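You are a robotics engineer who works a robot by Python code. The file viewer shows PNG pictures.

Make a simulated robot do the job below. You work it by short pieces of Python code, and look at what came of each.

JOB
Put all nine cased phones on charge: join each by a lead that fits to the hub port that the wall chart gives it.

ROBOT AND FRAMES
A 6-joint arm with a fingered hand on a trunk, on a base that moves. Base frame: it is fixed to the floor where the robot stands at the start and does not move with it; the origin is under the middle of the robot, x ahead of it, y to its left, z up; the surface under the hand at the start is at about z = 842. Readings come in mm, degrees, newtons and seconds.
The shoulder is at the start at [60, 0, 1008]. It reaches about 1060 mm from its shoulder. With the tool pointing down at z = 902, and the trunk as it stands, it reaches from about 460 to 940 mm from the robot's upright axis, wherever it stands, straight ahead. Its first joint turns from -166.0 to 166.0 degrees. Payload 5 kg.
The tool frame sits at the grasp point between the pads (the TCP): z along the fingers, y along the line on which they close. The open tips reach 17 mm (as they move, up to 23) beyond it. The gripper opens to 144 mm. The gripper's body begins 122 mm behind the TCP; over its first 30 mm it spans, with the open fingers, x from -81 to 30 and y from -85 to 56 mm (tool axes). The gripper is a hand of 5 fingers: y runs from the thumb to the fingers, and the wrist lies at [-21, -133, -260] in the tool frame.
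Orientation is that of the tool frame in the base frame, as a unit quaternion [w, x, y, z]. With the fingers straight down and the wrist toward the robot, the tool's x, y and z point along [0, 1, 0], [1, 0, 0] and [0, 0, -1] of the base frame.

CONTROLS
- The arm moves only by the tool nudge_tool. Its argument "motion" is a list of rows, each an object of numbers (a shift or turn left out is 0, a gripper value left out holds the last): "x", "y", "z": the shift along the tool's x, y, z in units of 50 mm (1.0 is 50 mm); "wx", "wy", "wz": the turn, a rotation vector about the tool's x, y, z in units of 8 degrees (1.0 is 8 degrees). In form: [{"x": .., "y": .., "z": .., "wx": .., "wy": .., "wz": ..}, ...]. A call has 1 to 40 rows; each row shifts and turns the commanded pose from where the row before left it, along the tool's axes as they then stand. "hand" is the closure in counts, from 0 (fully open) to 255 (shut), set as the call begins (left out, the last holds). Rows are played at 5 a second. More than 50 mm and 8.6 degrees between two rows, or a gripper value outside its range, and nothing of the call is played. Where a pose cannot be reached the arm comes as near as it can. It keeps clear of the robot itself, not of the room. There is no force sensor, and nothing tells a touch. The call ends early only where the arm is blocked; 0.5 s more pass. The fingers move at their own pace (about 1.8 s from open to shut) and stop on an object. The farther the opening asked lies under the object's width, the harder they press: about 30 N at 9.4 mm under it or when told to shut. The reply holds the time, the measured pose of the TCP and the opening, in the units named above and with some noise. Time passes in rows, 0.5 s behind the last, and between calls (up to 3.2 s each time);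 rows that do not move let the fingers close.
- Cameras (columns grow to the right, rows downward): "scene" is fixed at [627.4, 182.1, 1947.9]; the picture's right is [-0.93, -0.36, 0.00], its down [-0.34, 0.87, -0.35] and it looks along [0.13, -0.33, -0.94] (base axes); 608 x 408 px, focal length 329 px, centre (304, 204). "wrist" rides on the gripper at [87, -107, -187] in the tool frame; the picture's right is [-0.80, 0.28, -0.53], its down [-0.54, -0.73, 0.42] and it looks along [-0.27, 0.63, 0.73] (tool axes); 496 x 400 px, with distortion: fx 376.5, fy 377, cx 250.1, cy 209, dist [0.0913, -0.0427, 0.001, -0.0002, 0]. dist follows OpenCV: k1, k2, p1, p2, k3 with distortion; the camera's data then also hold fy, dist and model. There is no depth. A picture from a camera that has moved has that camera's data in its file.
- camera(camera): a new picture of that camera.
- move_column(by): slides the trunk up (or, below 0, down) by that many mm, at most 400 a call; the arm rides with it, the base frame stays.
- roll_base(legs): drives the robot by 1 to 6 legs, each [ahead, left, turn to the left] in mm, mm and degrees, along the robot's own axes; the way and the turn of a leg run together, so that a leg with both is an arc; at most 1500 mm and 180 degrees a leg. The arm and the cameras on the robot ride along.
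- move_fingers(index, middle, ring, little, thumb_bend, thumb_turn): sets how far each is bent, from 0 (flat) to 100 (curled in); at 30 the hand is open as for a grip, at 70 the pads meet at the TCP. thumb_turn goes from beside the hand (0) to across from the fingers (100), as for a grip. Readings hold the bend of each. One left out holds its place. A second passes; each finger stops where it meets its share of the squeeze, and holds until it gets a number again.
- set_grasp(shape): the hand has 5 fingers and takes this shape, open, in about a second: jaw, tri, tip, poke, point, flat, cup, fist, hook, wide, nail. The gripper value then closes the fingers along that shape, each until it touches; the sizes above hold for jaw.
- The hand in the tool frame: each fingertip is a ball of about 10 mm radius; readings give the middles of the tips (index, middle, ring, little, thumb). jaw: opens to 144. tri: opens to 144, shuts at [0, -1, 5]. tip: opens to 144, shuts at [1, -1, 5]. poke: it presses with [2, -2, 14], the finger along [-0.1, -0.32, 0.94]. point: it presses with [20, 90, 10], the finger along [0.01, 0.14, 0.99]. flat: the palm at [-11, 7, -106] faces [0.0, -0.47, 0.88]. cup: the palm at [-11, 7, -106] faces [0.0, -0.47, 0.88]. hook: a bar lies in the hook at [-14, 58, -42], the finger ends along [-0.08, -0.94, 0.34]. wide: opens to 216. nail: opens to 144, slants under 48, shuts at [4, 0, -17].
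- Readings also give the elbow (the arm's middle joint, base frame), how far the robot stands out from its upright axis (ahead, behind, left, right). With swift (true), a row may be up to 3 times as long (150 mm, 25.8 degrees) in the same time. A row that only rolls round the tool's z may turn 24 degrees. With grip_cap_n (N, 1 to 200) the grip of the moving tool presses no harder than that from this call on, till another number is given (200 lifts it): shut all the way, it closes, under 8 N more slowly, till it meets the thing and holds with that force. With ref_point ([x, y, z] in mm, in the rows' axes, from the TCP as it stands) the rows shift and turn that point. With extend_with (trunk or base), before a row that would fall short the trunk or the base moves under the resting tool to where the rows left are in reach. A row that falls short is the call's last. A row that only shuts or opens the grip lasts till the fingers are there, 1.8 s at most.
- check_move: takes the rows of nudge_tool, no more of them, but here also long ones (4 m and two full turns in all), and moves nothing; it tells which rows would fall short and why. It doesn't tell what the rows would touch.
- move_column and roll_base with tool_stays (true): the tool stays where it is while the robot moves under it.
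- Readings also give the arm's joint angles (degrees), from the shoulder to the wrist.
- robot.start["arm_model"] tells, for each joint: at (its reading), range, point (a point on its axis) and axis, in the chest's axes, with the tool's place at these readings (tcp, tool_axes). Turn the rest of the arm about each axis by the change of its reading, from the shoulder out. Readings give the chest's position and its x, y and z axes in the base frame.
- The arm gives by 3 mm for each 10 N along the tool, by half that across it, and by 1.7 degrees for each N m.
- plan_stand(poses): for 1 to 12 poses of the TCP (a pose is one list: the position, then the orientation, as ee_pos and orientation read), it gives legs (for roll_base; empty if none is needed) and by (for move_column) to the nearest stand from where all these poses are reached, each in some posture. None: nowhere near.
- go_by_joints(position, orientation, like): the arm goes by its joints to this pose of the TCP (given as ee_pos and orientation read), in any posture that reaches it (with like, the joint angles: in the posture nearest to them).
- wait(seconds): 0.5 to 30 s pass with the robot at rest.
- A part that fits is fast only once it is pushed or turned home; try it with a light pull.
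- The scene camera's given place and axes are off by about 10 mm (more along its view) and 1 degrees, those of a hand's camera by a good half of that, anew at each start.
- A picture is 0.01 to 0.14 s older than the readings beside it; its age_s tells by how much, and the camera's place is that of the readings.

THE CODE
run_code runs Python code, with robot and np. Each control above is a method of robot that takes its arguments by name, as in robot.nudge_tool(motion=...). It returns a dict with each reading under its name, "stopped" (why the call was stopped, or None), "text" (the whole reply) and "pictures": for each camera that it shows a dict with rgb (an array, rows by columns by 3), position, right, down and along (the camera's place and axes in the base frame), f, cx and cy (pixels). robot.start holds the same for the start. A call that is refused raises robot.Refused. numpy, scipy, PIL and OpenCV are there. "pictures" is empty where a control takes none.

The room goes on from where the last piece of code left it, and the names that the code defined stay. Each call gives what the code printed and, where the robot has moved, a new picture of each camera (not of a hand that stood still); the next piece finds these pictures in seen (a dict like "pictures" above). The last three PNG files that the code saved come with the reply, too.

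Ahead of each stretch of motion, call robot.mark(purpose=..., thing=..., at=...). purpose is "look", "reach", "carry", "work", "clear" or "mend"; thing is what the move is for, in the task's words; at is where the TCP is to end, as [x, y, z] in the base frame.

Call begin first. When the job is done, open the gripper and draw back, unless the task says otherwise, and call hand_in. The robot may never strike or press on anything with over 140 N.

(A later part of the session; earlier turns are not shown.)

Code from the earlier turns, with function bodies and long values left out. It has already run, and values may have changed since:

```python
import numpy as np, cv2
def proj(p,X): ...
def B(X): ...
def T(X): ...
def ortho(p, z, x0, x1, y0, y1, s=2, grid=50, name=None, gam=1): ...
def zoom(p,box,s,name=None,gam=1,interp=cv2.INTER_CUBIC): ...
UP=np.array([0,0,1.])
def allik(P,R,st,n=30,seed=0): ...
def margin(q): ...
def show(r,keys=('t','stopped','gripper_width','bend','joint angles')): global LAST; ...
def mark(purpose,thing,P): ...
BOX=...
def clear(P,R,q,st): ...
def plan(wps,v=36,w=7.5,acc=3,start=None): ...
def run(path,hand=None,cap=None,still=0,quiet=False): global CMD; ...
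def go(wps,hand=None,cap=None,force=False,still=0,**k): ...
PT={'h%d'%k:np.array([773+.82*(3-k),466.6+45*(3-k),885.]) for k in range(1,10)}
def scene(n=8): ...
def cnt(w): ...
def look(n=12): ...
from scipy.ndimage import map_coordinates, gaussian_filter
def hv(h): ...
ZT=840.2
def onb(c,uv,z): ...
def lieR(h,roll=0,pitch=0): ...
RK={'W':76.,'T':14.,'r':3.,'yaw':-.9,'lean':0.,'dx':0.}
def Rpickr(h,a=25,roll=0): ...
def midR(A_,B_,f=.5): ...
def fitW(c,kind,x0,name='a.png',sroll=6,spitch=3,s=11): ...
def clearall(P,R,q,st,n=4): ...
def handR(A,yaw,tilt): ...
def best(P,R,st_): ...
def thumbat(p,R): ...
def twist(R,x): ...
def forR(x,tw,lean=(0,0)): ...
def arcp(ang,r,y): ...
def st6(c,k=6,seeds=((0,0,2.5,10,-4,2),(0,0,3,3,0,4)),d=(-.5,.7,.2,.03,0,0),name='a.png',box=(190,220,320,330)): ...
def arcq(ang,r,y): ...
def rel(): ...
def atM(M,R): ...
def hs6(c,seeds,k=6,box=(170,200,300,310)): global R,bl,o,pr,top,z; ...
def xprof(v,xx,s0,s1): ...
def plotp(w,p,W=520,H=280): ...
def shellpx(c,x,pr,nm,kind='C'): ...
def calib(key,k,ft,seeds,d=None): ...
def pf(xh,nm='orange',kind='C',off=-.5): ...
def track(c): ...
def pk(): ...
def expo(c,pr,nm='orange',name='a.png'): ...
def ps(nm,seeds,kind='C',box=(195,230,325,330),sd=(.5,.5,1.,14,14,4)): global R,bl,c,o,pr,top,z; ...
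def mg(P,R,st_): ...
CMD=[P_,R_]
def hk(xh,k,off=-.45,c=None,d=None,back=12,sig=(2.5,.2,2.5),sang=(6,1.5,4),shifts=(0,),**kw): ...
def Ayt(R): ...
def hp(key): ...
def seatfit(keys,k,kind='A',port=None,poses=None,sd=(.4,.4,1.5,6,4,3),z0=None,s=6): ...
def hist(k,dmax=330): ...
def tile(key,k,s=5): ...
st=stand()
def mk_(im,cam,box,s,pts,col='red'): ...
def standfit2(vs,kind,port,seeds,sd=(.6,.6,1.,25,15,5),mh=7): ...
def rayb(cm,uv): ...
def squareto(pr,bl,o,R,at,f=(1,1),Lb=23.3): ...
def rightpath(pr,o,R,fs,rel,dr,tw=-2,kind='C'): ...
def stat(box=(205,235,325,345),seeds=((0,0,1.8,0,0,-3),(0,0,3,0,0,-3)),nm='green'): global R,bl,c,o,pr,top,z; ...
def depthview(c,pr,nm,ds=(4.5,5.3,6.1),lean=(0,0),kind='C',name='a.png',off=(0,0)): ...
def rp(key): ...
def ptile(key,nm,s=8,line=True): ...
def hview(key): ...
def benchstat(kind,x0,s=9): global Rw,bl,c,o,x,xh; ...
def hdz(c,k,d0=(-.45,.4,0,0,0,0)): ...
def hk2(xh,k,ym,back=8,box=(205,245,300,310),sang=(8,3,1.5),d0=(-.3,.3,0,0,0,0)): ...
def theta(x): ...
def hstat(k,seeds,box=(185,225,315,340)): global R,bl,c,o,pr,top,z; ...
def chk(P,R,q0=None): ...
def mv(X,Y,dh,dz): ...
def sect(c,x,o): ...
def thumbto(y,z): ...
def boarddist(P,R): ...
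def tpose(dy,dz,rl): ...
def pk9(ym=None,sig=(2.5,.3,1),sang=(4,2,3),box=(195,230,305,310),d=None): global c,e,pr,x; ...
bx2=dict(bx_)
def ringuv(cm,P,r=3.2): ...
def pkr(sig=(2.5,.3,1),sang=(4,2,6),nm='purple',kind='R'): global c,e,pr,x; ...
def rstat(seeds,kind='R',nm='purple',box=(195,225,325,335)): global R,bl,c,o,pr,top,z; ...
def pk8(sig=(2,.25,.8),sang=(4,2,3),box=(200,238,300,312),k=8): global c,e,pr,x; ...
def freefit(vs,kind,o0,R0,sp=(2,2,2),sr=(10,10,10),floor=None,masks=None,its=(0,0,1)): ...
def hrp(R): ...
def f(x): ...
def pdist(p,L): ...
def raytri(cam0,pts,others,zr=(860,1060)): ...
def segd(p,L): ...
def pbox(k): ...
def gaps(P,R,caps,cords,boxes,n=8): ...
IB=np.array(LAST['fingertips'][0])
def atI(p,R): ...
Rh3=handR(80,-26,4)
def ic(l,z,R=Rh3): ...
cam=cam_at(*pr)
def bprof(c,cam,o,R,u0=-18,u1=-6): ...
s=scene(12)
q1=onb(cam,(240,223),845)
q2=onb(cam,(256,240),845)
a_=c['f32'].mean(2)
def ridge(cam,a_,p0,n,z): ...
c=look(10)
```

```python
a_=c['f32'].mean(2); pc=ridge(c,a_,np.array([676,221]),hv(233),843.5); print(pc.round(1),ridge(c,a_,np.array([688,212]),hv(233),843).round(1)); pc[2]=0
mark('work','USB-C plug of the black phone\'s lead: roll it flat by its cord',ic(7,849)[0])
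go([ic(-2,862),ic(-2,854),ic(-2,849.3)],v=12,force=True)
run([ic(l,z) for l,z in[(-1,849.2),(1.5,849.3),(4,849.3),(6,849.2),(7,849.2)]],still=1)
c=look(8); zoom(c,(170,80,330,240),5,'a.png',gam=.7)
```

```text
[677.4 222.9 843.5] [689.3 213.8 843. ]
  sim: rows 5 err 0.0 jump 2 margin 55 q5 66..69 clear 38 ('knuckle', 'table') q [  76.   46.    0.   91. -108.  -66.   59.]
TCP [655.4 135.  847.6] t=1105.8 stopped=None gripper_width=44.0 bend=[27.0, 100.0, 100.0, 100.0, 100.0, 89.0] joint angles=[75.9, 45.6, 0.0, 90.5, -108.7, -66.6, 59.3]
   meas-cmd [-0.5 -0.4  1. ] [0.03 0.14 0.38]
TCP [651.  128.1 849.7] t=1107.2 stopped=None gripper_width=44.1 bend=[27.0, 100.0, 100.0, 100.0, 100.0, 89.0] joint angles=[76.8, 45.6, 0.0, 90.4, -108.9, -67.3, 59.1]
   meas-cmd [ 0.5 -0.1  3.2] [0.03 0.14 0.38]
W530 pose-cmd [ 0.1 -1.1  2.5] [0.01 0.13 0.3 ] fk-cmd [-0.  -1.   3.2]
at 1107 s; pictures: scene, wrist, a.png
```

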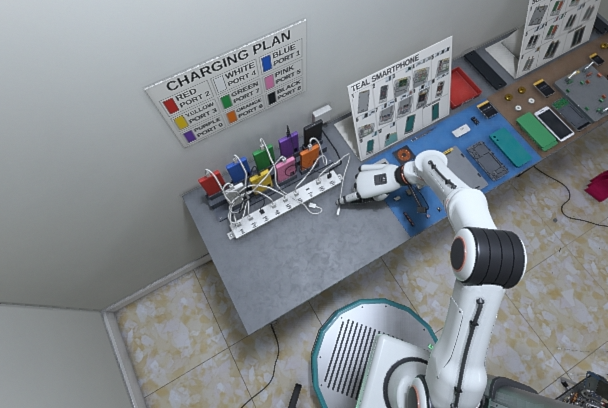

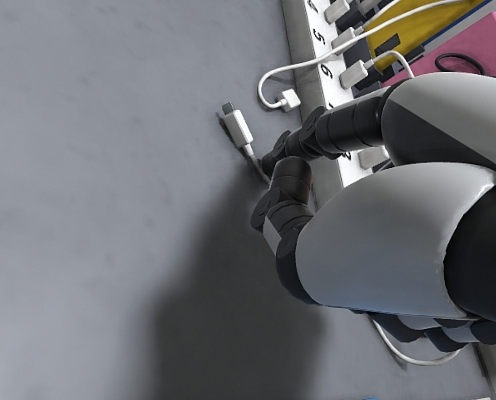

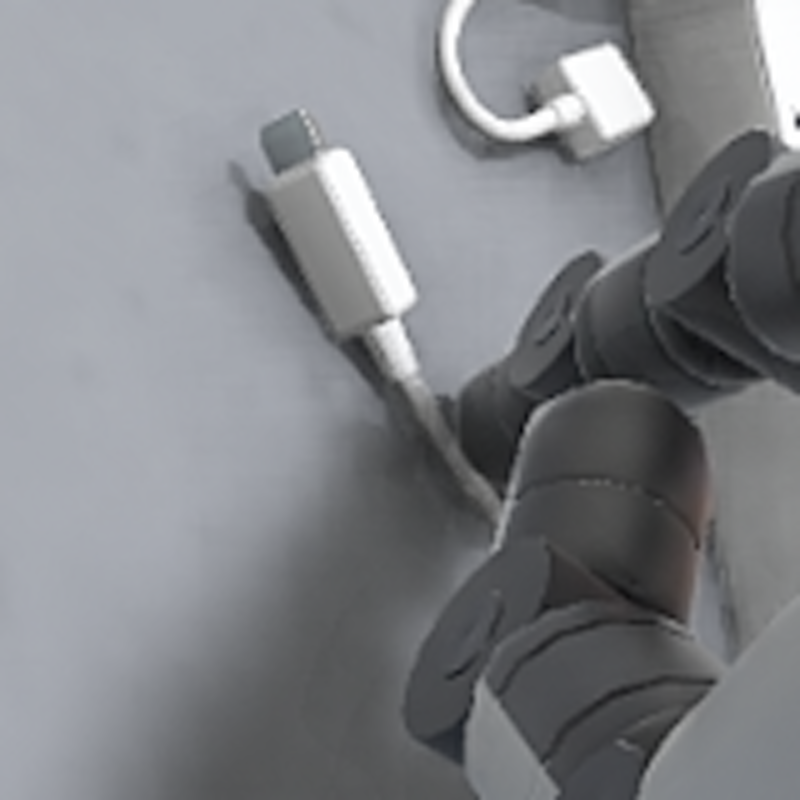

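```python
go([ic(5,860),atI((662,240,878),Rh3)],v=12,force=True)
c=look(10)
for ro in (-100,): xC,(oC,RC)=fitW(c,'C',[638,249,136,ro,0],name='a.png',sroll=10)
xC,(oC,RC)=fitW(c,'C',xC,name='a.png',sroll=10)
w,p=bprof(c,c,oC,RC); plotp(w,p,900,300).save('b.png')
```

```text
sim: rows 6 err 0.0 jump 2 margin 51 q5 66..67 clear 41 ('knuckle', 'table') q [  76.   40.    0.   96. -108.  -66.   59.]
TCP [638.6 149.5 876.2] t=1108.7 stopped=None gripper_width=44.4 bend=[27.0, 100.0, 100.0, 100.0, 100.0, 89.0] joint angles=[75.6, 39.7, 0.0, 96.2, -108.8, -66.4, 59.5]
   meas-cmd [-0.7 -1.4  0.9] [-0.07  0.13  0.21]
W531 pose-cmd [-0.5 -1.   1.9] [-0.05  0.11  0.25] fk-cmd [-0.3 -0.4  2.2]
   bench fit 40.6 [ 641.5  249.4  137.9 -108.1    2. ]
   bench fit 42.6 [ 641.6  249.3  138.3 -108.5    1.9]
view elevation 39.4
at 1109 s; pictures: scene, wrist, a.png, b.png
```

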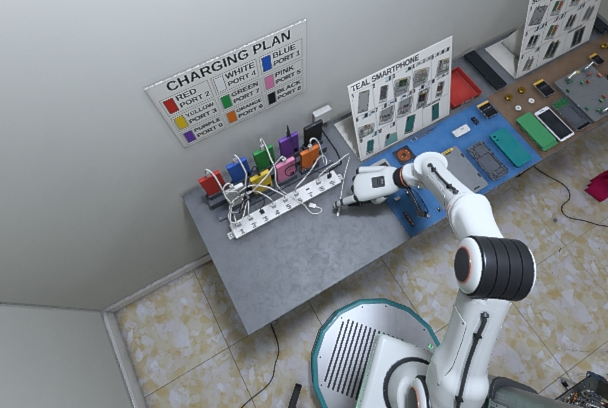

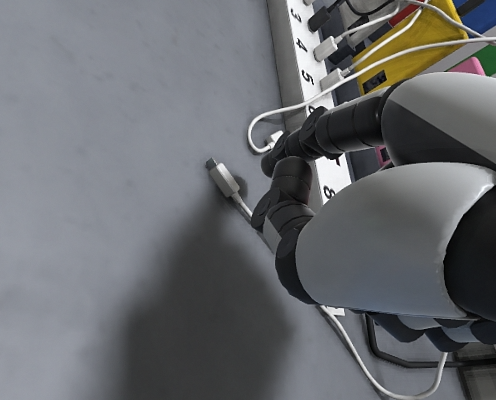

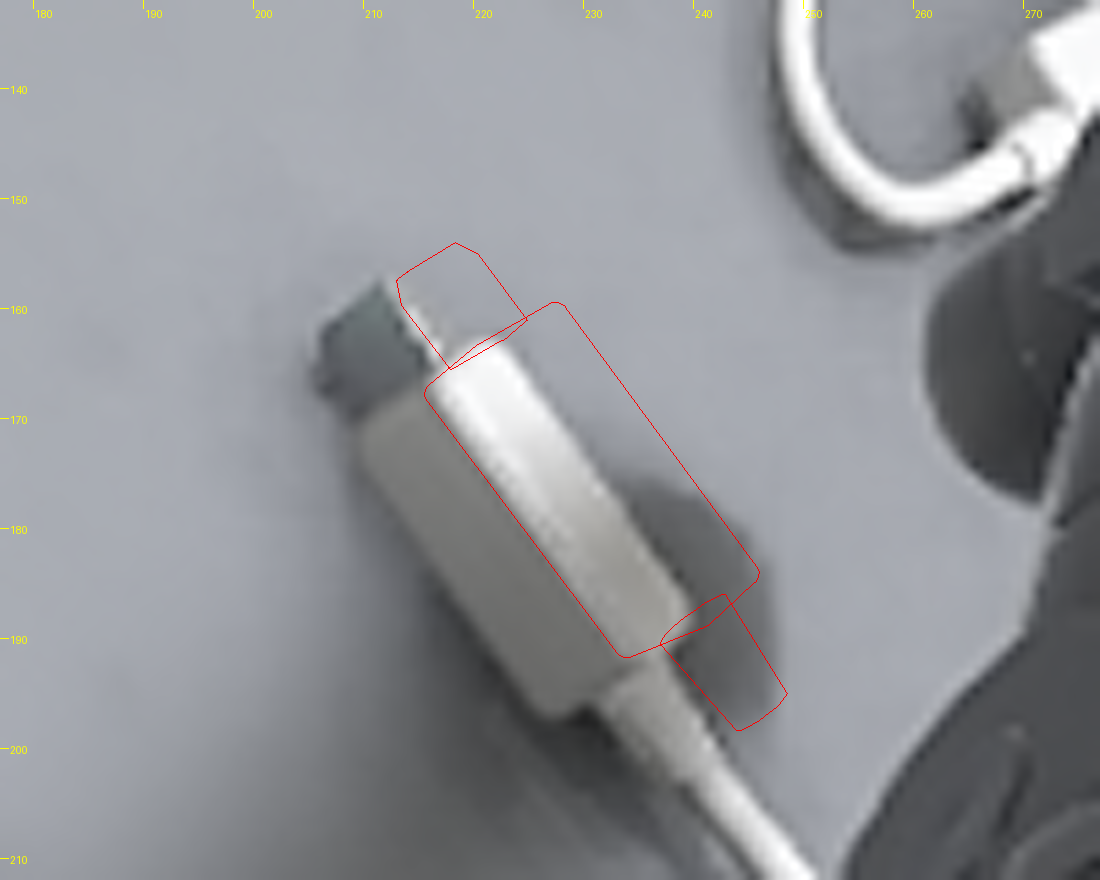

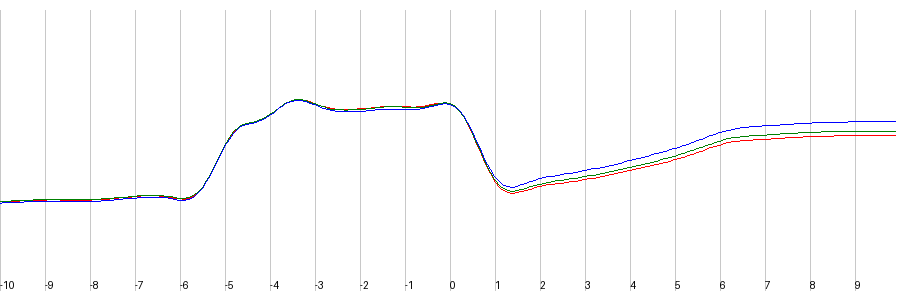

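```python
xC,(oC,RC)=fitW(c,'C',[636,243,138,-100,0],name='b.png',sroll=10)
pc=np.r_[xC[:2],0]-10*hv(xC[2]); n_=hv(xC[2]+90)
mark('work','USB-C plug of the black phone\'s lead: press it flat',ic(11,850)[0])
go([ic(6,872),ic(6.5,864)],v=12,force=True)
run([ic(l,ZT+z-2.3) for l,z in[(6.5,22.5),(6.5,20.5),(6.5,19.3),(8,18.8),(9.5,18.2),(10.5,17),(10.5,15.5),(10,14),(9.5,13)]],still=1)
c=look(10); pr=c['pr']; ib=pr[0]+pr[1]@np.array(LAST['fingertips'][0]); print(ib.round(1),(pc+n_*9.5).round(1))
zoom(c,(235,120,315,200),10,'a.png',gam=.6)
```

```text
bench fit 59.5 [ 635.4  244.   136.  -103.6    0.6]
  sim: rows 5 err 0.0 jump 1 margin 48 q5 66..66 clear 52 ('knuckle', 'table') q [  78.   40.    0.   99. -108.  -66.   55.]
TCP [613.7 141.  864.2] t=1110.0 stopped=None gripper_width=44.4 bend=[27.0, 100.0, 100.0, 100.0, 100.0, 89.0] joint angles=[77.9, 39.5, 0.0, 99.0, -108.5, -66.1, 55.8]
   meas-cmd [-1.7 -2.2  2.9] [0.04 0.13 0.32]
TCP [612.2 139.8 852.5] t=1112.3 stopped=None gripper_width=45.2 bend=[26.0, 100.0, 100.0, 100.0, 100.0, 89.0] joint angles=[78.5, 41.2, 0.0, 98.4, -107.2, -66.9, 54.5]
   meas-cmd [-1.1 -1.3  4.3] [ 1.22 -0.21  0.43]
W532 pose-cmd [-1.1 -1.3  4.6] [ 1.19 -0.22  0.33] fk-cmd [ 0.5 -0.5  6.1]
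[638.  230.  859.2] [636.  230.2   0. ]
at 1112 s; pictures: scene, wrist, b.png, a.png
```

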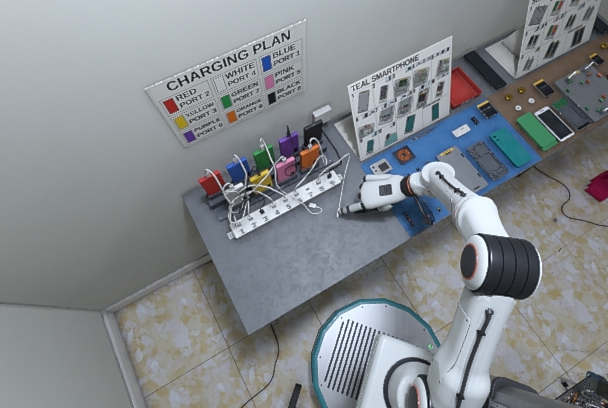

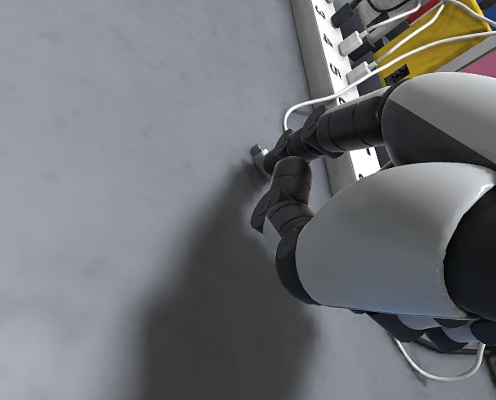

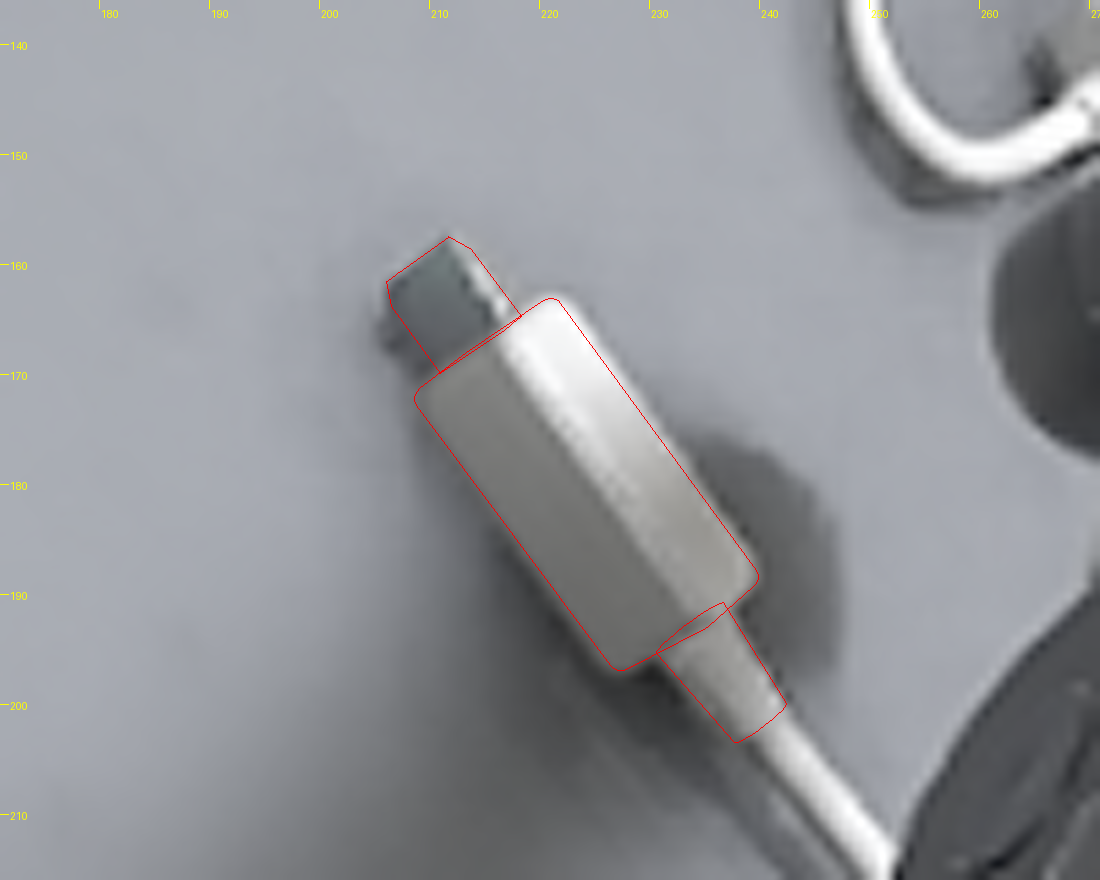

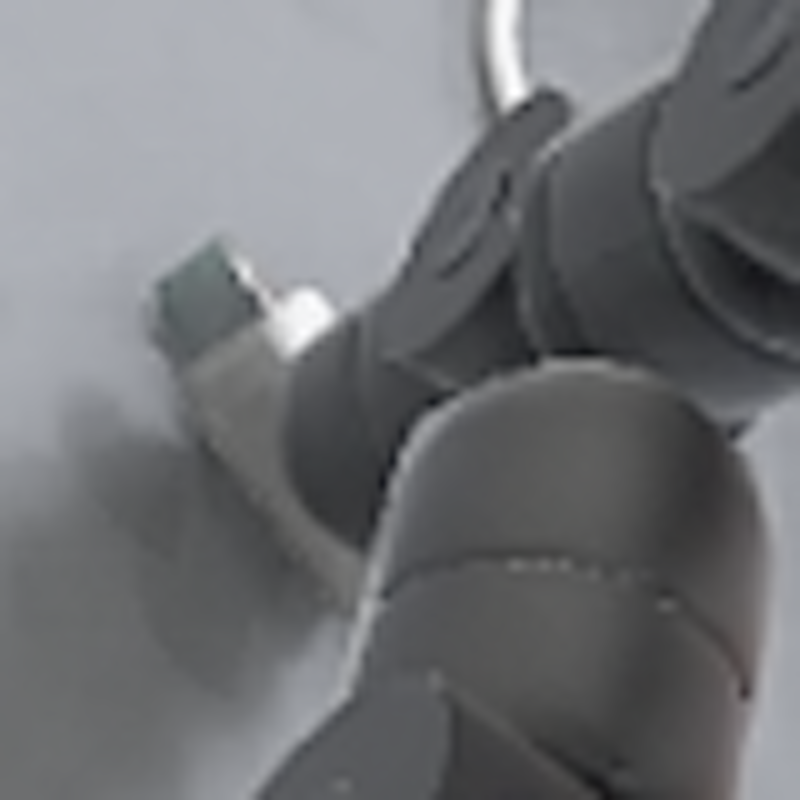

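```python
xq,_=fitW(c,'C',[635,243.5,137,-92,0],name=None,sroll=8); pc=np.r_[xq[:2],0]-10*hv(xq[2])
mark('work','USB-C plug of the black phone\'s lead: press it flat',ic(-11,850)[0])
go([ic(8,858),ic(3,866),ic(-7,865)],v=10,force=True)
run([ic(l,ZT+z-2.3) for l,z in[(-7.5,23),(-7.5,20.5),(-7.5,19),(-9.5,18.6),(-11.5,18),(-12.5,17),(-12.5,15.5),(-12,14),(-11.5,13)]],still=1)
c=look(10); pr=c['pr']; ib=pr[0]+pr[1]@np.array(LAST['fingertips'][0]); print(ib.round(1),(pc+n_*-11.5).round(1))
zoom(c,(225,125,305,205),10,'a.png',gam=.6)
```

```text
bench fit 25.6 [634.4 243.8 138.5 -96.6  -0.5]
  sim: rows 5 err 0.0 jump 2 margin 48 q5 65..65 clear 42 ('knuckle', 'table') q [  76.   40.    0.   99. -108.  -65.   56.]
TCP [623.5 151.8 865. ] t=1113.7 stopped=None gripper_width=45.2 bend=[26.0, 100.0, 100.0, 100.0, 100.0, 89.0] joint angles=[76.4, 39.5, 0.0, 98.8, -108.3, -65.3, 56.5]
   meas-cmd [-0.5 -1.3  2.7] [0.03 0.14 0.38]
TCP [626.3 157.5 851.7] t=1115.8 stopped=None gripper_width=46.3 bend=[25.0, 100.0, 100.0, 100.0, 100.0, 89.0] joint angles=[76.0, 41.1, 0.0, 98.5, -107.1, -64.5, 55.0]
   meas-cmd [-0.9  1.1  3.5] [0.51 0.07 0.27]
W533 pose-cmd [-1.2  0.3  3.9] [0.41 0.04 0.22] fk-cmd [0.9 0.4 4.7]
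[652.7 247.3 858.1] [649.9 245.4   0. ]
at 1116 s; pictures: scene, wrist, a.png
```

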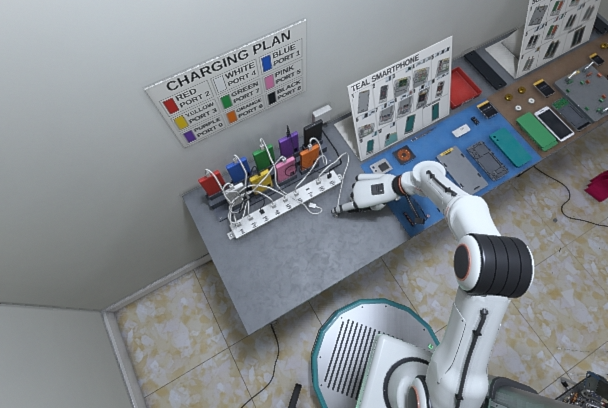

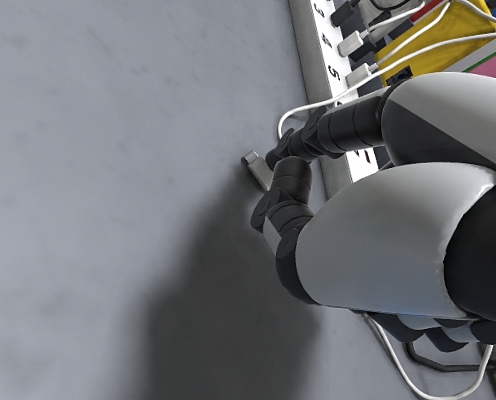

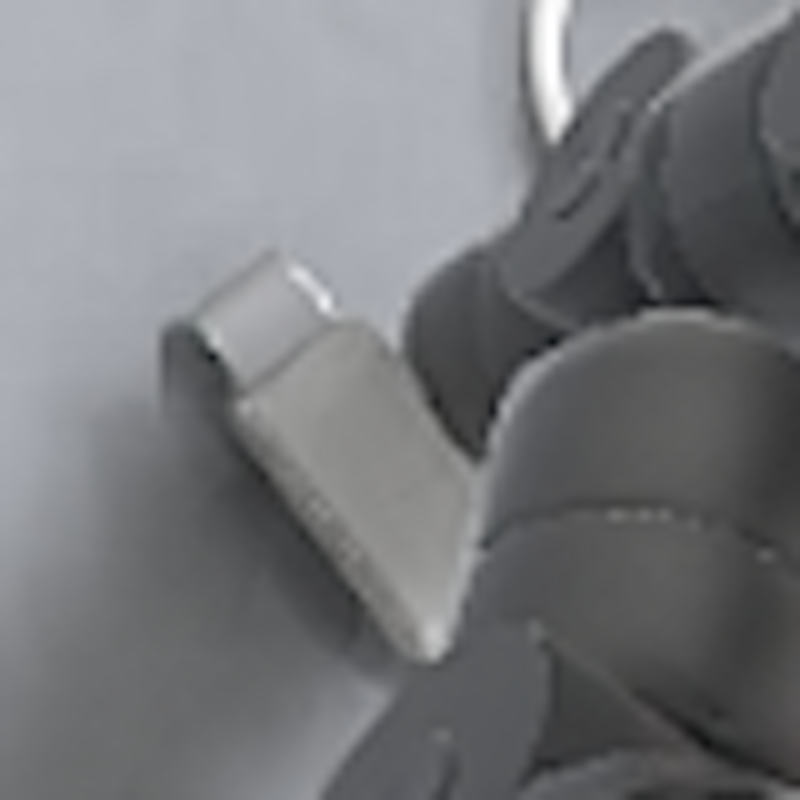

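```python
run([ic(l,ZT+z-2.3) for l,z in[(-13,12.5),(-15,11.5),(-17,10),(-18.5,8.7),(-19.5,7.7)]],still=1)
c=look(10); pr=c['pr']; ib=pr[0]+pr[1]@np.array(LAST['fingertips'][0]); print(ib.round(1))
zoom(c,(225,125,305,205),10,'a.png',gam=.6)
```

```text
TCP [633.  161.4 845.7] t=1117.2 stopped=None gripper_width=45.4 bend=[26.0, 100.0, 100.0, 100.0, 100.0, 89.0] joint angles=[75.1, 41.8, 0.0, 98.1, -107.3, -63.3, 54.8]
   meas-cmd [ 0.3 -0.7  2.8] [0.04 0.03 0.38]
W534 pose-cmd [-0.2 -0.9  2.3] [0.04 0.09 0.36] fk-cmd [ 0.7 -1.2  3.9]
[657.5 251.4 850.1]
at 1117 s; pictures: scene, wrist, a.png
```

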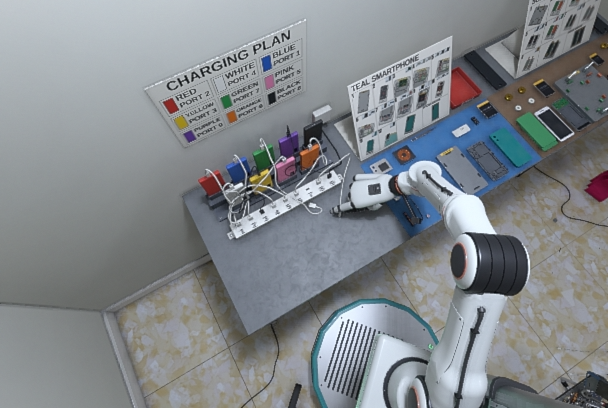

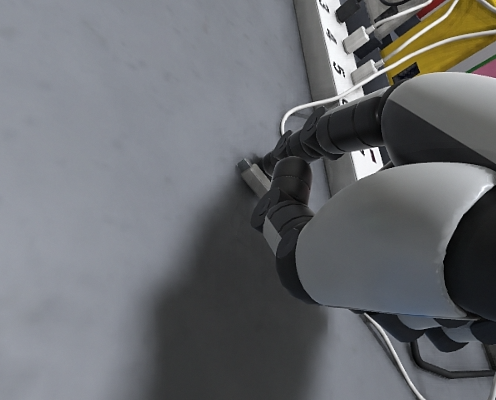

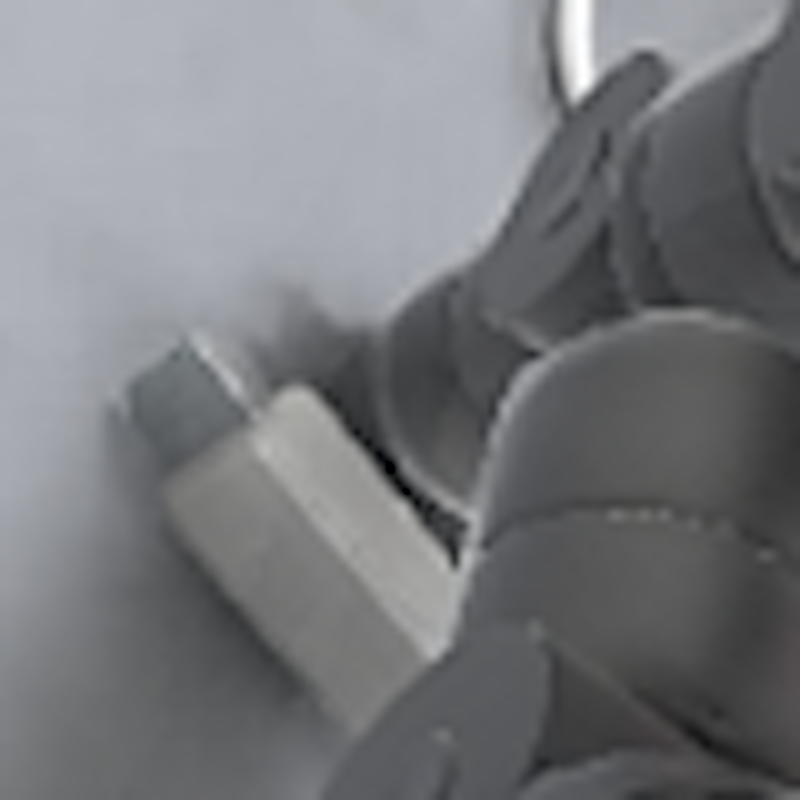

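```python
print(RK)
port=PT['black']
for A_ in (35,45,55,65,75):
    for dz in (17,45):
        P,R=atM(port+UP*dz,handR(A_,-90,0)); qs=[q for q in allik(P,R,st,16)]
        print(A_,dz,[(round(margin(q)),q.round(0).tolist(),[(d,k) for d,k,_ in clearall(P,R,q,st,3)]) for q in qs])
```

```text
(c, kind, xp, back=14, sig=(2.5, 0.4, 1.5), sang=(5, 4, 6), ym=None, masks=(), use=(0, 1, 2), name='a.png', rolls=(0, -8, 8), shifts=(0,), top=2, extra=(), box=(205, 245, 305, 320), s=11)
{'W': np.float64(70.10308731102982), 'T': np.float64(14.216322367355522), 'r': np.float64(4.5676797698267), 'yaw': np.float64(-0.9835517405934628), 'lean': np.float64(0.0030206044623634475), 'dx': np.float64(-0.010295593291121168)}
35 17 [(38, [38.0, 50.0, 0.0, 66.0, 117.0, -51.0, -134.0], [(21, ('knuckle', 'wall')), (38, ('knuckle', 'back')), (39, ('curl2', 'wall'))]), (64, [38.0, 50.0, 0.0, 66.0, -90.0, 51.0, 19.0], [(21, ('knuckle', 'wall')), (38, ('knuckle', 'back')), (39, ('curl2', 'wall'))])]
35 45 [(34, [38.0, 48.0, 0.0, 65.0, 120.0, -52.0, -138.0], [(21, ('knuckle', 'wall')), (39, ('curl2', 'wall')), (41, ('palm', 'wall'))]), (63, [38.0, 48.0, 0.0, 65.0, -87.0, 52.0, 15.0], [(21, ('knuckle', 'wall')), (39, ('curl2', 'wall')), (41, ('palm', 'wall'))])]
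45 17 [(28, [41.0, 48.0, 0.0, 65.0, 129.0, -45.0, -144.0], [(21, ('knuckle', 'wall')), (39, ('curl2', 'wall')), (40, ('knuckle', 'back'))]), (63, [41.0, 48.0, 0.0, 65.0, -74.0, 45.0, 13.0], [(21, ('knuckle', 'wall')), (39, ('curl2', 'wall')), (40, ('knuckle', 'back'))])]
45 45 [(25, [41.0, 46.0, 0.0, 63.0, 133.0, -47.0, -147.0], [(21, ('knuckle', 'wall')), (39, ('curl2', 'wall')), (42, ('palm', 'wall'))]), (61, [41.0, 46.0, 0.0, 63.0, -72.0, 47.0, 8.0], [(21, ('knuckle', 'wall')), (39, ('curl2', 'wall')), (42, ('palm', 'wall'))])]
55 17 [(17, [44.0, 47.0, 0.0, 63.0, 144.0, -41.0, -155.0], [(21, ('knuckle', 'wall')), (39, ('curl2', 'wall')), (42, ('palm', 'wall'))]), (61, [44.0, 47.0, 0.0, 63.0, -57.0, 41.0, 4.0], [(21, ('knuckle', 'wall')), (39, ('curl2', 'wall')), (42, ('palm', 'wall'))])]
55 45 [(14, [44.0, 46.0, 0.0, 61.0, 148.0, -43.0, -158.0], [(21, ('knuckle', 'wall')), (39, ('curl2', 'wall')), (42, ('palm', 'wall'))]), (59, [44.0, 46.0, 0.0, 61.0, -54.0, 44.0, -1.0], [(21, ('knuckle', 'wall')), (39, ('curl2', 'wall')), (42, ('palm', 'wall'))])]
65 17 [(1, [47.0, 47.0, 0.0, 61.0, 163.0, -40.0, -168.0], [(21, ('knuckle', 'wall')), (39, ('curl2', 'wall')), (42, ('palm', 'wall'))]), (59, [47.0, 47.0, 0.0, 61.0, -38.0, 40.0, -8.0], [(21, ('knuckle', 'wall')), (39, ('curl2', 'wall')), (42, ('palm', 'wall'))])]
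65 45 [(57, [47.0, 46.0, 0.0, 59.0, -37.0, 43.0, -12.0], [(21, ('knuckle', 'wall')), (39, ('curl2', 'wall')), (42, ('palm', 'wall'))])]
75 17 [(56, [50.0, 48.0, 0.0, 58.0, -20.0, 42.0, -21.0], [(21, ('knuckle', 'wall')), (39, ('curl2', 'wall')), (43, ('palm', 'wall'))])]
75 45 [(53, [50.0, 47.0, 0.0, 55.0, -20.0, 45.0, -23.0], [(21, ('knuckle', 'wall')), (39, ('curl2', 'wall')), (43, ('palm', 'wall'))])]
at 1117 s; pictures: none, as the robot has not moved
```

```python
s=scene(16); zoom(s,(270,85,360,165),11,'a.png',gam=.9)
def onx(cam,uv,X):
    C=T(cam['position']); D=onb(cam,uv,900.)-C; return C+D*(X-C[0])/D[0]
for u in [(312,112),(329,105),(332,113),(314,121)]: print(u,onx(s,u,995).round(0),onx(s,u,975).round(0))
```

```text
(312, 112) [995. 136. 949.] [975. 149. 982.]
(329, 105) [995.  62. 939.] [975.  77. 972.]
(332, 113) [995.  44. 877.] [975.  59. 912.]
(314, 121) [995. 126. 885.] [975. 139. 920.]
at 1117 s; pictures: a.png
```

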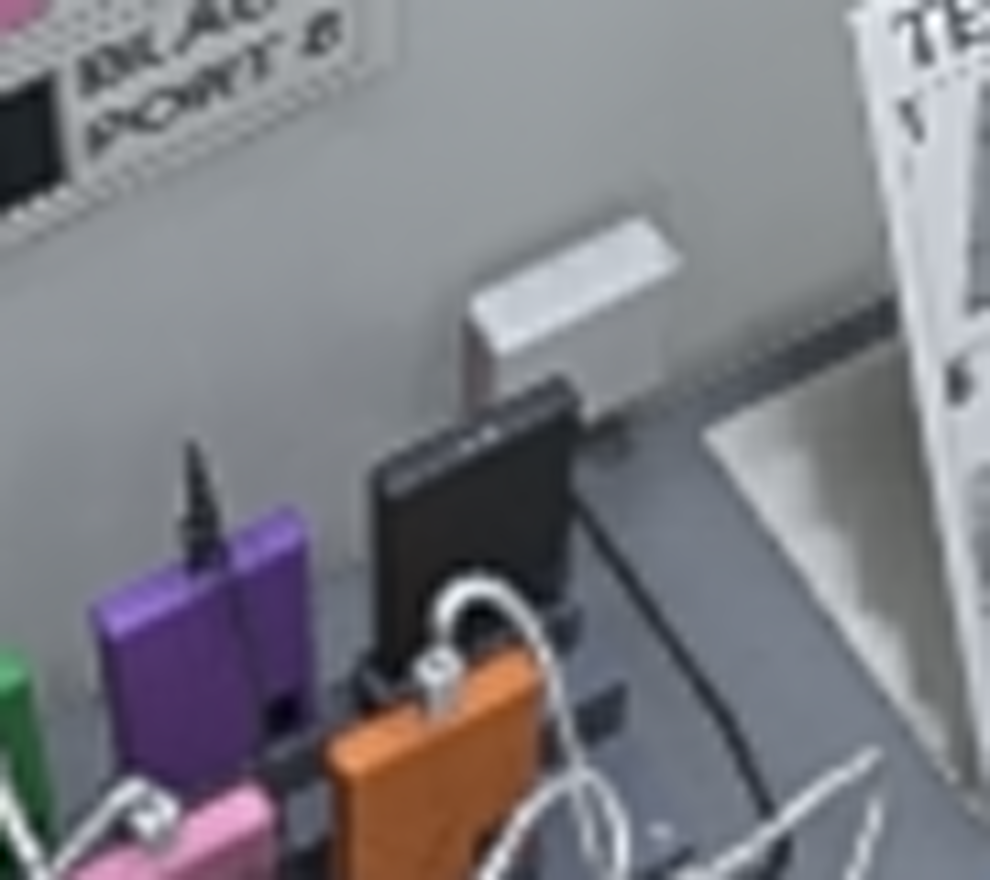

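```python
TB=np.array([.5,-.5,5.])
TC=[((0,-17,4),(0,-45,-12),11),((0,-45,-12),(0,-58,-55),14),((1,16,6),(4,30,-11),9.6),((4,30,-11),(8,48,-42),11),((-13,-5.8,-66),(-20,16,-32),10),((-20,16,-32),(-18,42,-52),11),((-42,12,-44),(-40,38,-55),11),((-58,15,-68),(-58,35,-72),12),((-24,-10,-125),(-24,-10,-126),58),((-21,-65,-185),(-21,-65,-186),50),((-21,-133,-260),(-21,-133,-261),48)]
bx5=dict(hub=bx2['hub'],bench=bx2['bench'],p9=(pbox(9)[0],pbox(9)[1]+[0,0,22]),p8=(pbox(8)[0],pbox(8)[1]+[0,0,25]),board=BOX['board2'],front=BOX['front'])
c8=[(769,243,894),(769,243,905),(775,232,920),(790,205,922),(805,150,905),(810,100,870)]
for G,h in [((648,232),136),((625,210),147),((607,190),157),((607,230),150)]:
    for a in (40,45):
        R=Rpickr(h,a,0); P=np.r_[G,850.4]-R@TB; qs=[q for q in allik(P,R,st,12) if q[5]<0]
        print(G,h,a,gaps(P,R,TC[1:2]+TC[3:],{'c8':c8},bx5,5),[(round(margin(q)),q.round(0).tolist(),[(d,k) for d,k,_ in clearall(P,R,q,st,6) if k[0] in('wr','fore','upper')][:2]) for q in qs])
```

```text
(648, 232) 136 40 [(-11.9, 5, 'hub'), (-1.3, 4, 'hub'), (5.9, 6, 'p9'), (8.9, 0, 'bench'), (9.4, 4, 'bench')] [(38, [70.0, 68.0, 0.0, 58.0, -102.0, -105.0, 134.0], [])]
(648, 232) 136 45 [(-12.0, 5, 'hub'), (-2.4, 4, 'hub'), (2.0, 6, 'hub'), (3.2, 6, 'p9'), (3.8, 4, 'bench')] [(30, [70.0, 73.0, 0.0, 50.0, -98.0, -113.0, 142.0], [])]
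(625, 210) 147 40 [(-0.9, 5, 'hub'), (8.9, 0, 'bench'), (9.4, 4, 'bench'), (13.7, 1, 'bench'), (14.4, 3, 'bench')] [(35, [70.0, 72.0, 0.0, 49.0, -101.0, -118.0, 137.0], [])]
(625, 210) 147 45 [(-2.2, 5, 'hub'), (3.8, 4, 'bench'), (7.1, 6, 'hub'), (7.9, 0, 'bench'), (8.5, 5, 'bench')] [(24, [70.0, 79.0, 0.0, 39.0, -94.0, -129.0, 148.0], [])]
(607, 190) 157 40 [(8.9, 0, 'bench'), (9.4, 4, 'bench'), (13.7, 1, 'bench'), (14.4, 3, 'bench'), (14.8, 5, 'hub')] []
(607, 190) 157 45 [(3.8, 4, 'bench'), (7.9, 0, 'bench'), (8.5, 5, 'bench'), (10.9, 3, 'bench'), (11.9, 2, 'bench')] []
(607, 230) 150 40 [(8.9, 0, 'bench'), (9.4, 4, 'bench'), (13.7, 1, 'bench'), (14.4, 3, 'bench'), (15.4, 2, 'bench')] []
(607, 230) 150 45 [(3.8, 4, 'bench'), (7.9, 0, 'bench'), (8.2, 6, 'hub'), (8.5, 5, 'bench'), (10.9, 3, 'bench')] [(31, [68.0, 74.0, 0.0, 49.0, -99.0, -124.0, 141.0], [])]
at 1117 s; pictures: none, as the robot has not moved
```

```python
ib0=CMD[0]+CMD[1]@IB; print(ib0.round(1))
mark('work','USB-C plug of the black phone\'s lead: slide it clear of the hub',atI((617,226,850),Rh3)[0])
go([atI((659,243,850),Rh3),atI((650,238,850),Rh3),atI((617,227,850),Rh3)],v=9,force=True)
go([atI((622,230,858),Rh3),atI((630,228,884),Rh3)],v=14,force=True)
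c=look(10); ortho(c,846,570,720,140,290,5,20,'a.png',.7)
```

```text
[655.4 251.2 845.6]
  sim: rows 9 err 0.0 jump 1 margin 45 q5 63..65 clear 35 ('knuckle', 'table') q [  80.   40.    0.  102. -108.  -65.   52.]
TCP [594.2 137.1 848.8] t=1119.4 stopped=None gripper_width=45.4 bend=[26.0, 100.0, 100.0, 100.0, 100.0, 89.0] joint angles=[79.6, 39.8, 0.0, 101.4, -108.2, -65.2, 52.0]
   meas-cmd [-0.1 -0.8  1.5] [-0.07  0.02  0.37]
  sim: rows 5 err 0.0 jump 2 margin 45 q5 65..67 clear 42 ('knuckle', 'table') q [  79.   37.    0.  100. -109.  -67.   57.]
TCP [607.4 138.1 883.7] t=1121.0 stopped=None gripper_width=45.4 bend=[26.0, 100.0, 100.0, 100.0, 100.0, 89.0] joint angles=[78.5, 36.9, 0.0, 99.9, -109.2, -67.7, 57.6]
   meas-cmd [ 0.1 -0.8  2.4] [0.02 0.14 0.48]
W535 pose-cmd [-0.2 -1.   3.2] [-0.02  0.17  0.4 ] fk-cmd [ 1.2 -0.4  3.6]
at 1121 s; pictures: scene, wrist, a.png
```

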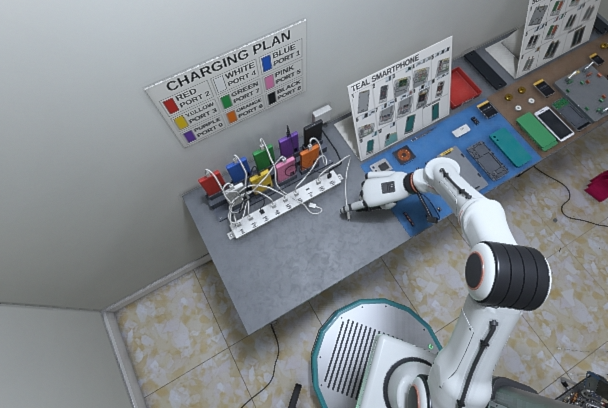

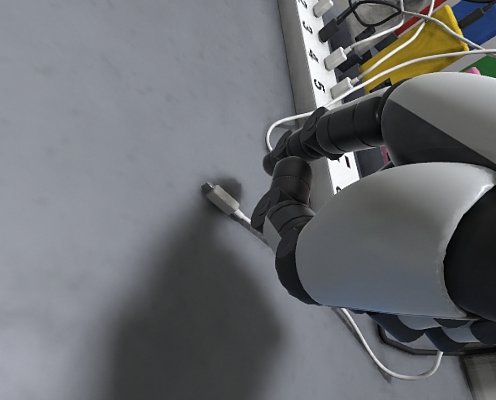

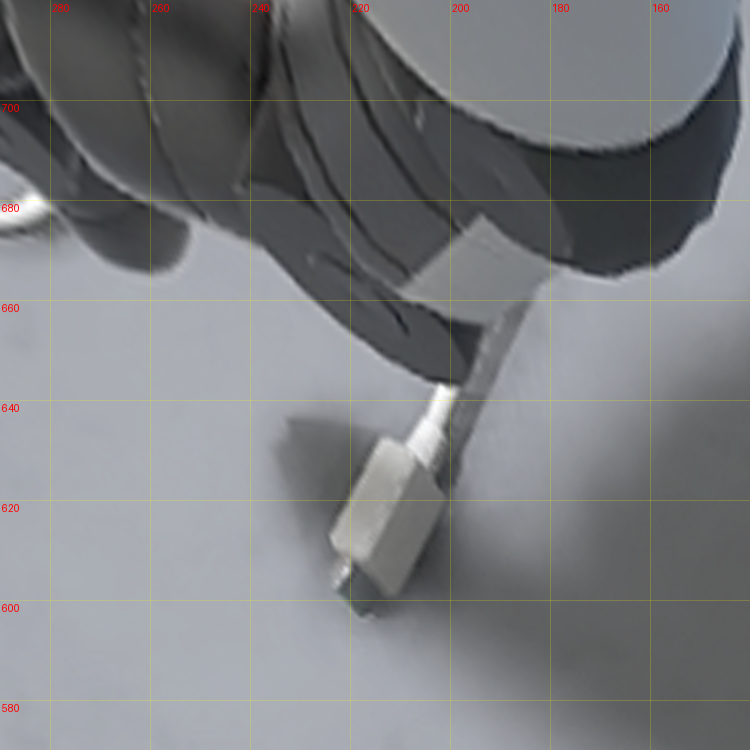

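```python
xC,(oC,RC)=fitW(c,'C',[606,218,153,-103,0],name='a.png',sroll=10)
w,p=bprof(c,c,oC,RC); plotp(w,p,900,300).save('b.png')
G=np.r_[xC[:2],0]-16*hv(xC[2])
for h in (xC[2],xC[2]-6):
    for a in (40,44):
        R=Rpickr(h,a,0); P=G+UP*850.4-R@TB; qs=[q for q in allik(P,R,st,12) if q[5]<0]
        print(G.round(1),h,a,gaps(P,R,TC[1:2]+TC[3:],{'c8':c8},bx5,4),[(round(margin(q)),q.round(0).tolist(),clear(P,R,q,st)) for q in qs])
```

```text
bench fit 53.5 [ 605.1  216.9  152.5 -100.1   -1.5]
view elevation 45.4
[619.3 209.5   0. ] 152.4692224359894 40 [(3.2, 5, 'hub'), (8.9, 0, 'bench'), (9.4, 4, 'bench'), (13.4, 6, 'p9')] []
[619.3 209.5   0. ] 152.4692224359894 44 [(2.0, 5, 'hub'), (4.9, 4, 'bench'), (6.0, 6, 'hub'), (8.1, 0, 'bench')] [(23, [69.0, 80.0, 0.0, 36.0, -93.0, -134.0, 149.0], (4.0317496241235276, 'palm', 'hub'))]
[619.3 209.5   0. ] 146.4692224359894 40 [(5.0, 5, 'hub'), (8.9, 0, 'bench'), (9.4, 4, 'bench'), (13.7, 1, 'bench')] [(37, [70.0, 71.0, 0.0, 51.0, -102.0, -117.0, 135.0], (12.718169181022859, 'curl', 'table'))]
[619.3 209.5   0. ] 146.4692224359894 44 [(3.9, 5, 'hub'), (4.9, 4, 'bench'), (8.1, 0, 'bench'), (10.1, 5, 'bench')] [(28, [70.0, 76.0, 0.0, 44.0, -97.0, -125.0, 144.0], (6.274290752870115, 'curl', 'table'))]
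at 1121 s; pictures: a.png, b.png
```

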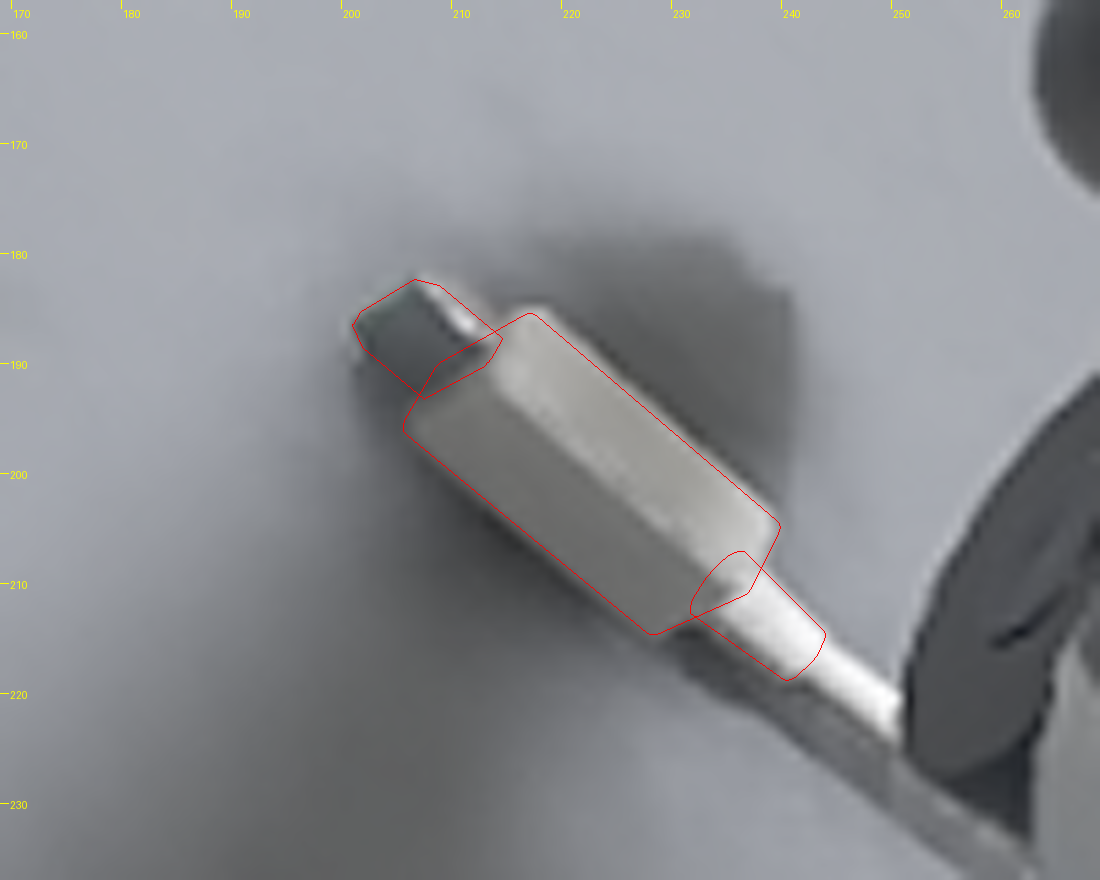

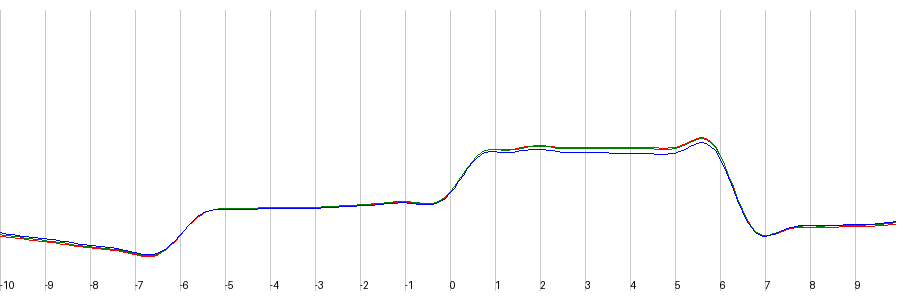

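```python
hC=149.; Rp=Rpickr(hC,42,0); Pp=G+UP*850.4-Rp@TB
mark('reach','USB-C plug of the black phone\'s lead',Pp)
go([((CMD[0]+Pp)/2*[1,1,0]+UP*925,midR(CMD[1],Rp,.45)),(Pp+UP*62-hv(hC)*-6,Rp)])
r=robot.set_grasp(shape='tip'); show(r,('t','bend','fingertips','gripper_width'))
P1=CMD[0].copy()
run([(P1,Rp)]*3+plan([(Pp+UP*24,Rp)],v=9),hand=cnt(18),cap=20,still=1)
print(np.array(LAST['fingertips']).round(1))
c=look(12); xC,(oC,RC)=fitW(c,'C',xC,name='a.png',sroll=8)
```

```text
sim: rows 9 err 0.0 jump 13 margin 29 q5 69..126 clear 51 ('curl', 'hub') q [  70.   66.    0.   52.  -98. -126.  143.]
TCP [616.5 209.9 916.9] t=1123.2 stopped=None gripper_width=45.4 bend=[26.0, 100.0, 100.0, 100.0, 100.0, 89.0] joint angles=[69.6, 66.5, 0.0, 51.2, -97.3, -126.9, 143.8]
   meas-cmd [-1.1 -1.2  1.1] [-0.09  0.3   0.44]
TCP [616.5 209.7 917.2] t=1124.1 bend=[30.0, 94.0, 96.0, 97.0, 32.0, 97.0] fingertips=[[0.5, 79.8, 4.4], [-13.5, -6.4, -68.5], [-34.7, -11.1, -80.6], [-52.3, -11.9, -88.6], [0.8, -76.6, 4.9]] gripper_width=137.2
TCP [622.2 208.2 878.5] t=1128.5 stopped=None gripper_width=17.8 bend=[64.0, 93.0, 95.0, 96.0, 65.0, 100.0] joint angles=[69.6, 71.9, 0.0, 46.6, -97.9, -125.8, 142.7]
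   meas-cmd [-0.6  0.2  0.7] [0.12 0.31 0.37]
[[  1.2  19.9   6.6]
 [-11.7  -4.4 -67.3]
 [-34.6 -10.1 -79. ]
 [-52.1 -10.3 -87.8]
 [  0.4 -20.3   4. ]]
W536 pose-cmd [-0.6 -0.4  1.4] [0.07 0.26 0.36] fk-cmd [ 0.1 -0.4  2.9]
   bench fit 1.9 [ 605.5  216.   152.8 -100.7   -1.6]
at 1129 s; pictures: scene, wrist, a.png
```

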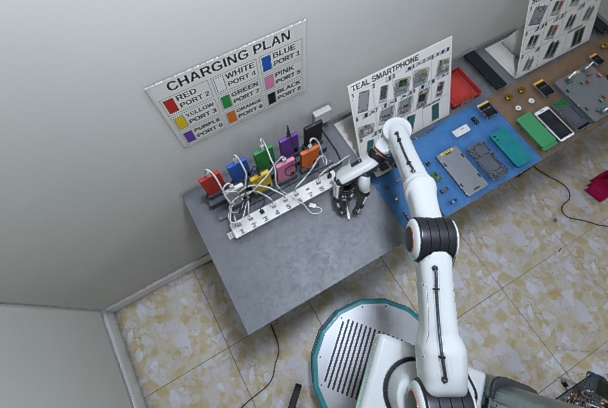

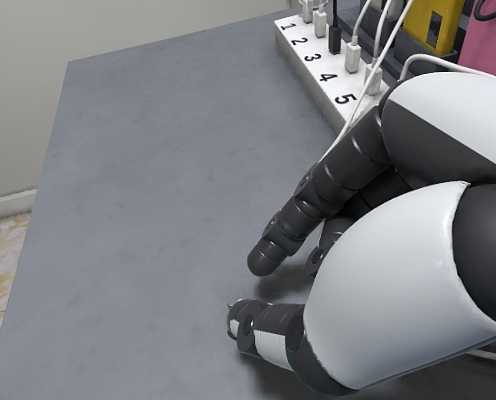

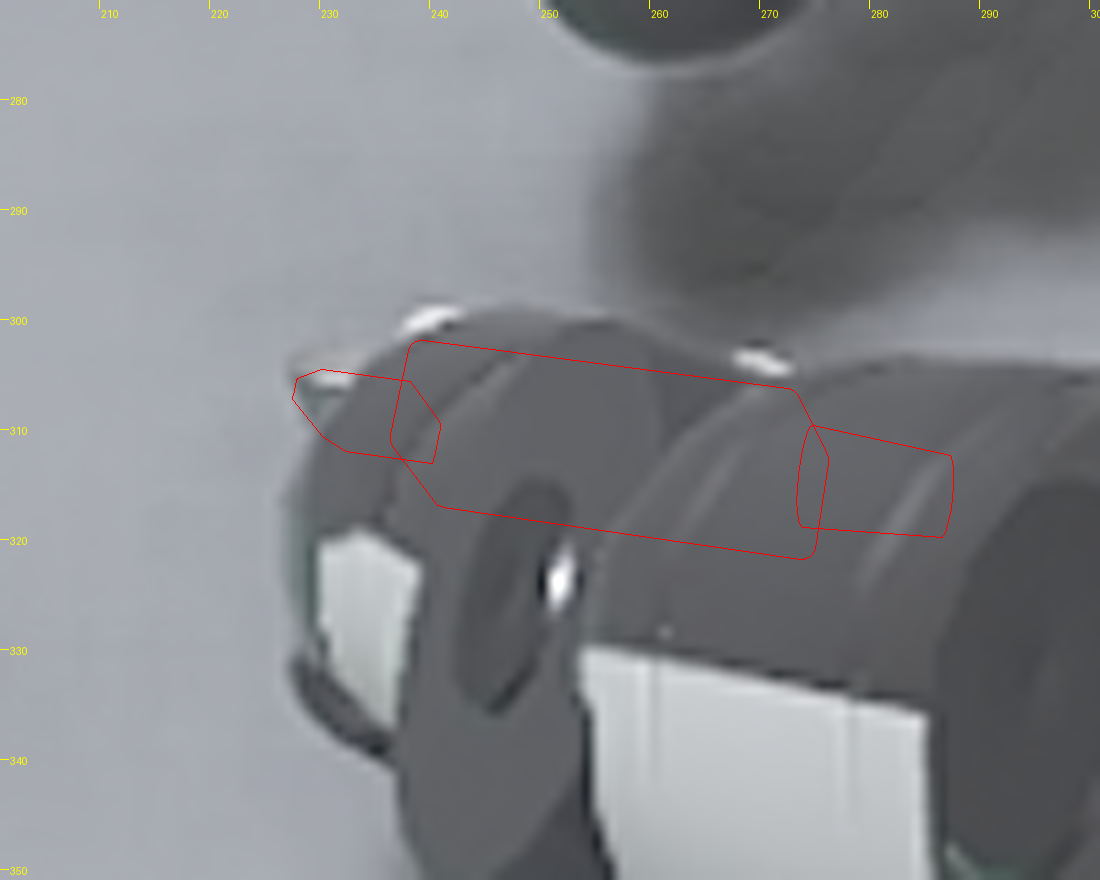

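```python
Rp=Rpickr(hC,42,2); TB=np.array([.8,-.2,5.3]); Pp=G+UP*850.4-Rp@TB+Rp[:,1]*.5
go([(Pp+UP*8,Rp),(Pp-UP*3,Rp)],v=8,force=True,still=1)
c=look(12); ft=np.array(LAST['fingertips']); print((ft[[0,4]]@c['pr'][1].T+c['pr'][0]).round(1),LAST['bend'])
xq,(oq,Rq)=fitW(c,'C',xC,name='a.png',sroll=8); print([(lieR(xq[2]).T@(b-oq)).round(1) for b in ft[[0,4]]@c['pr'][1].T+c['pr'][0]])
```

```text
sim: rows 6 err 0.0 jump 1 margin 30 q5 125..125 clear 7 ('curl', 'table') q [  70.   75.    0.   45.  -97. -125.  140.]
TCP [624.4 204.7 856.7] t=1130.4 stopped=None gripper_width=16.4 bend=[64.0, 93.0, 95.0, 96.0, 65.0, 100.0] joint angles=[70.2, 74.0, 0.0, 45.9, -98.6, -123.2, 137.7]
   meas-cmd [ 1.2 -3.1  5.9] [-0.75 -1.56  0.43]
W537 pose-cmd [ 1.1 -2.5  6.4] [-0.76 -1.55  0.43] fk-cmd [ 2.6 -3.7  6.3]
[[629.9 225.2 853.7]
 [610.  191.5 854.6]] [64.0, 93.0, 95.0, 96.0, 65.0, 100.0]
   bench fit 51.1 [604.9 217.9 153.  -93.5   0. ]
[array([-19. ,  17.9,  -7.4]), array([-16.5, -21.2,  -8.3])]
at 1130 s; pictures: scene, wrist, a.png
```

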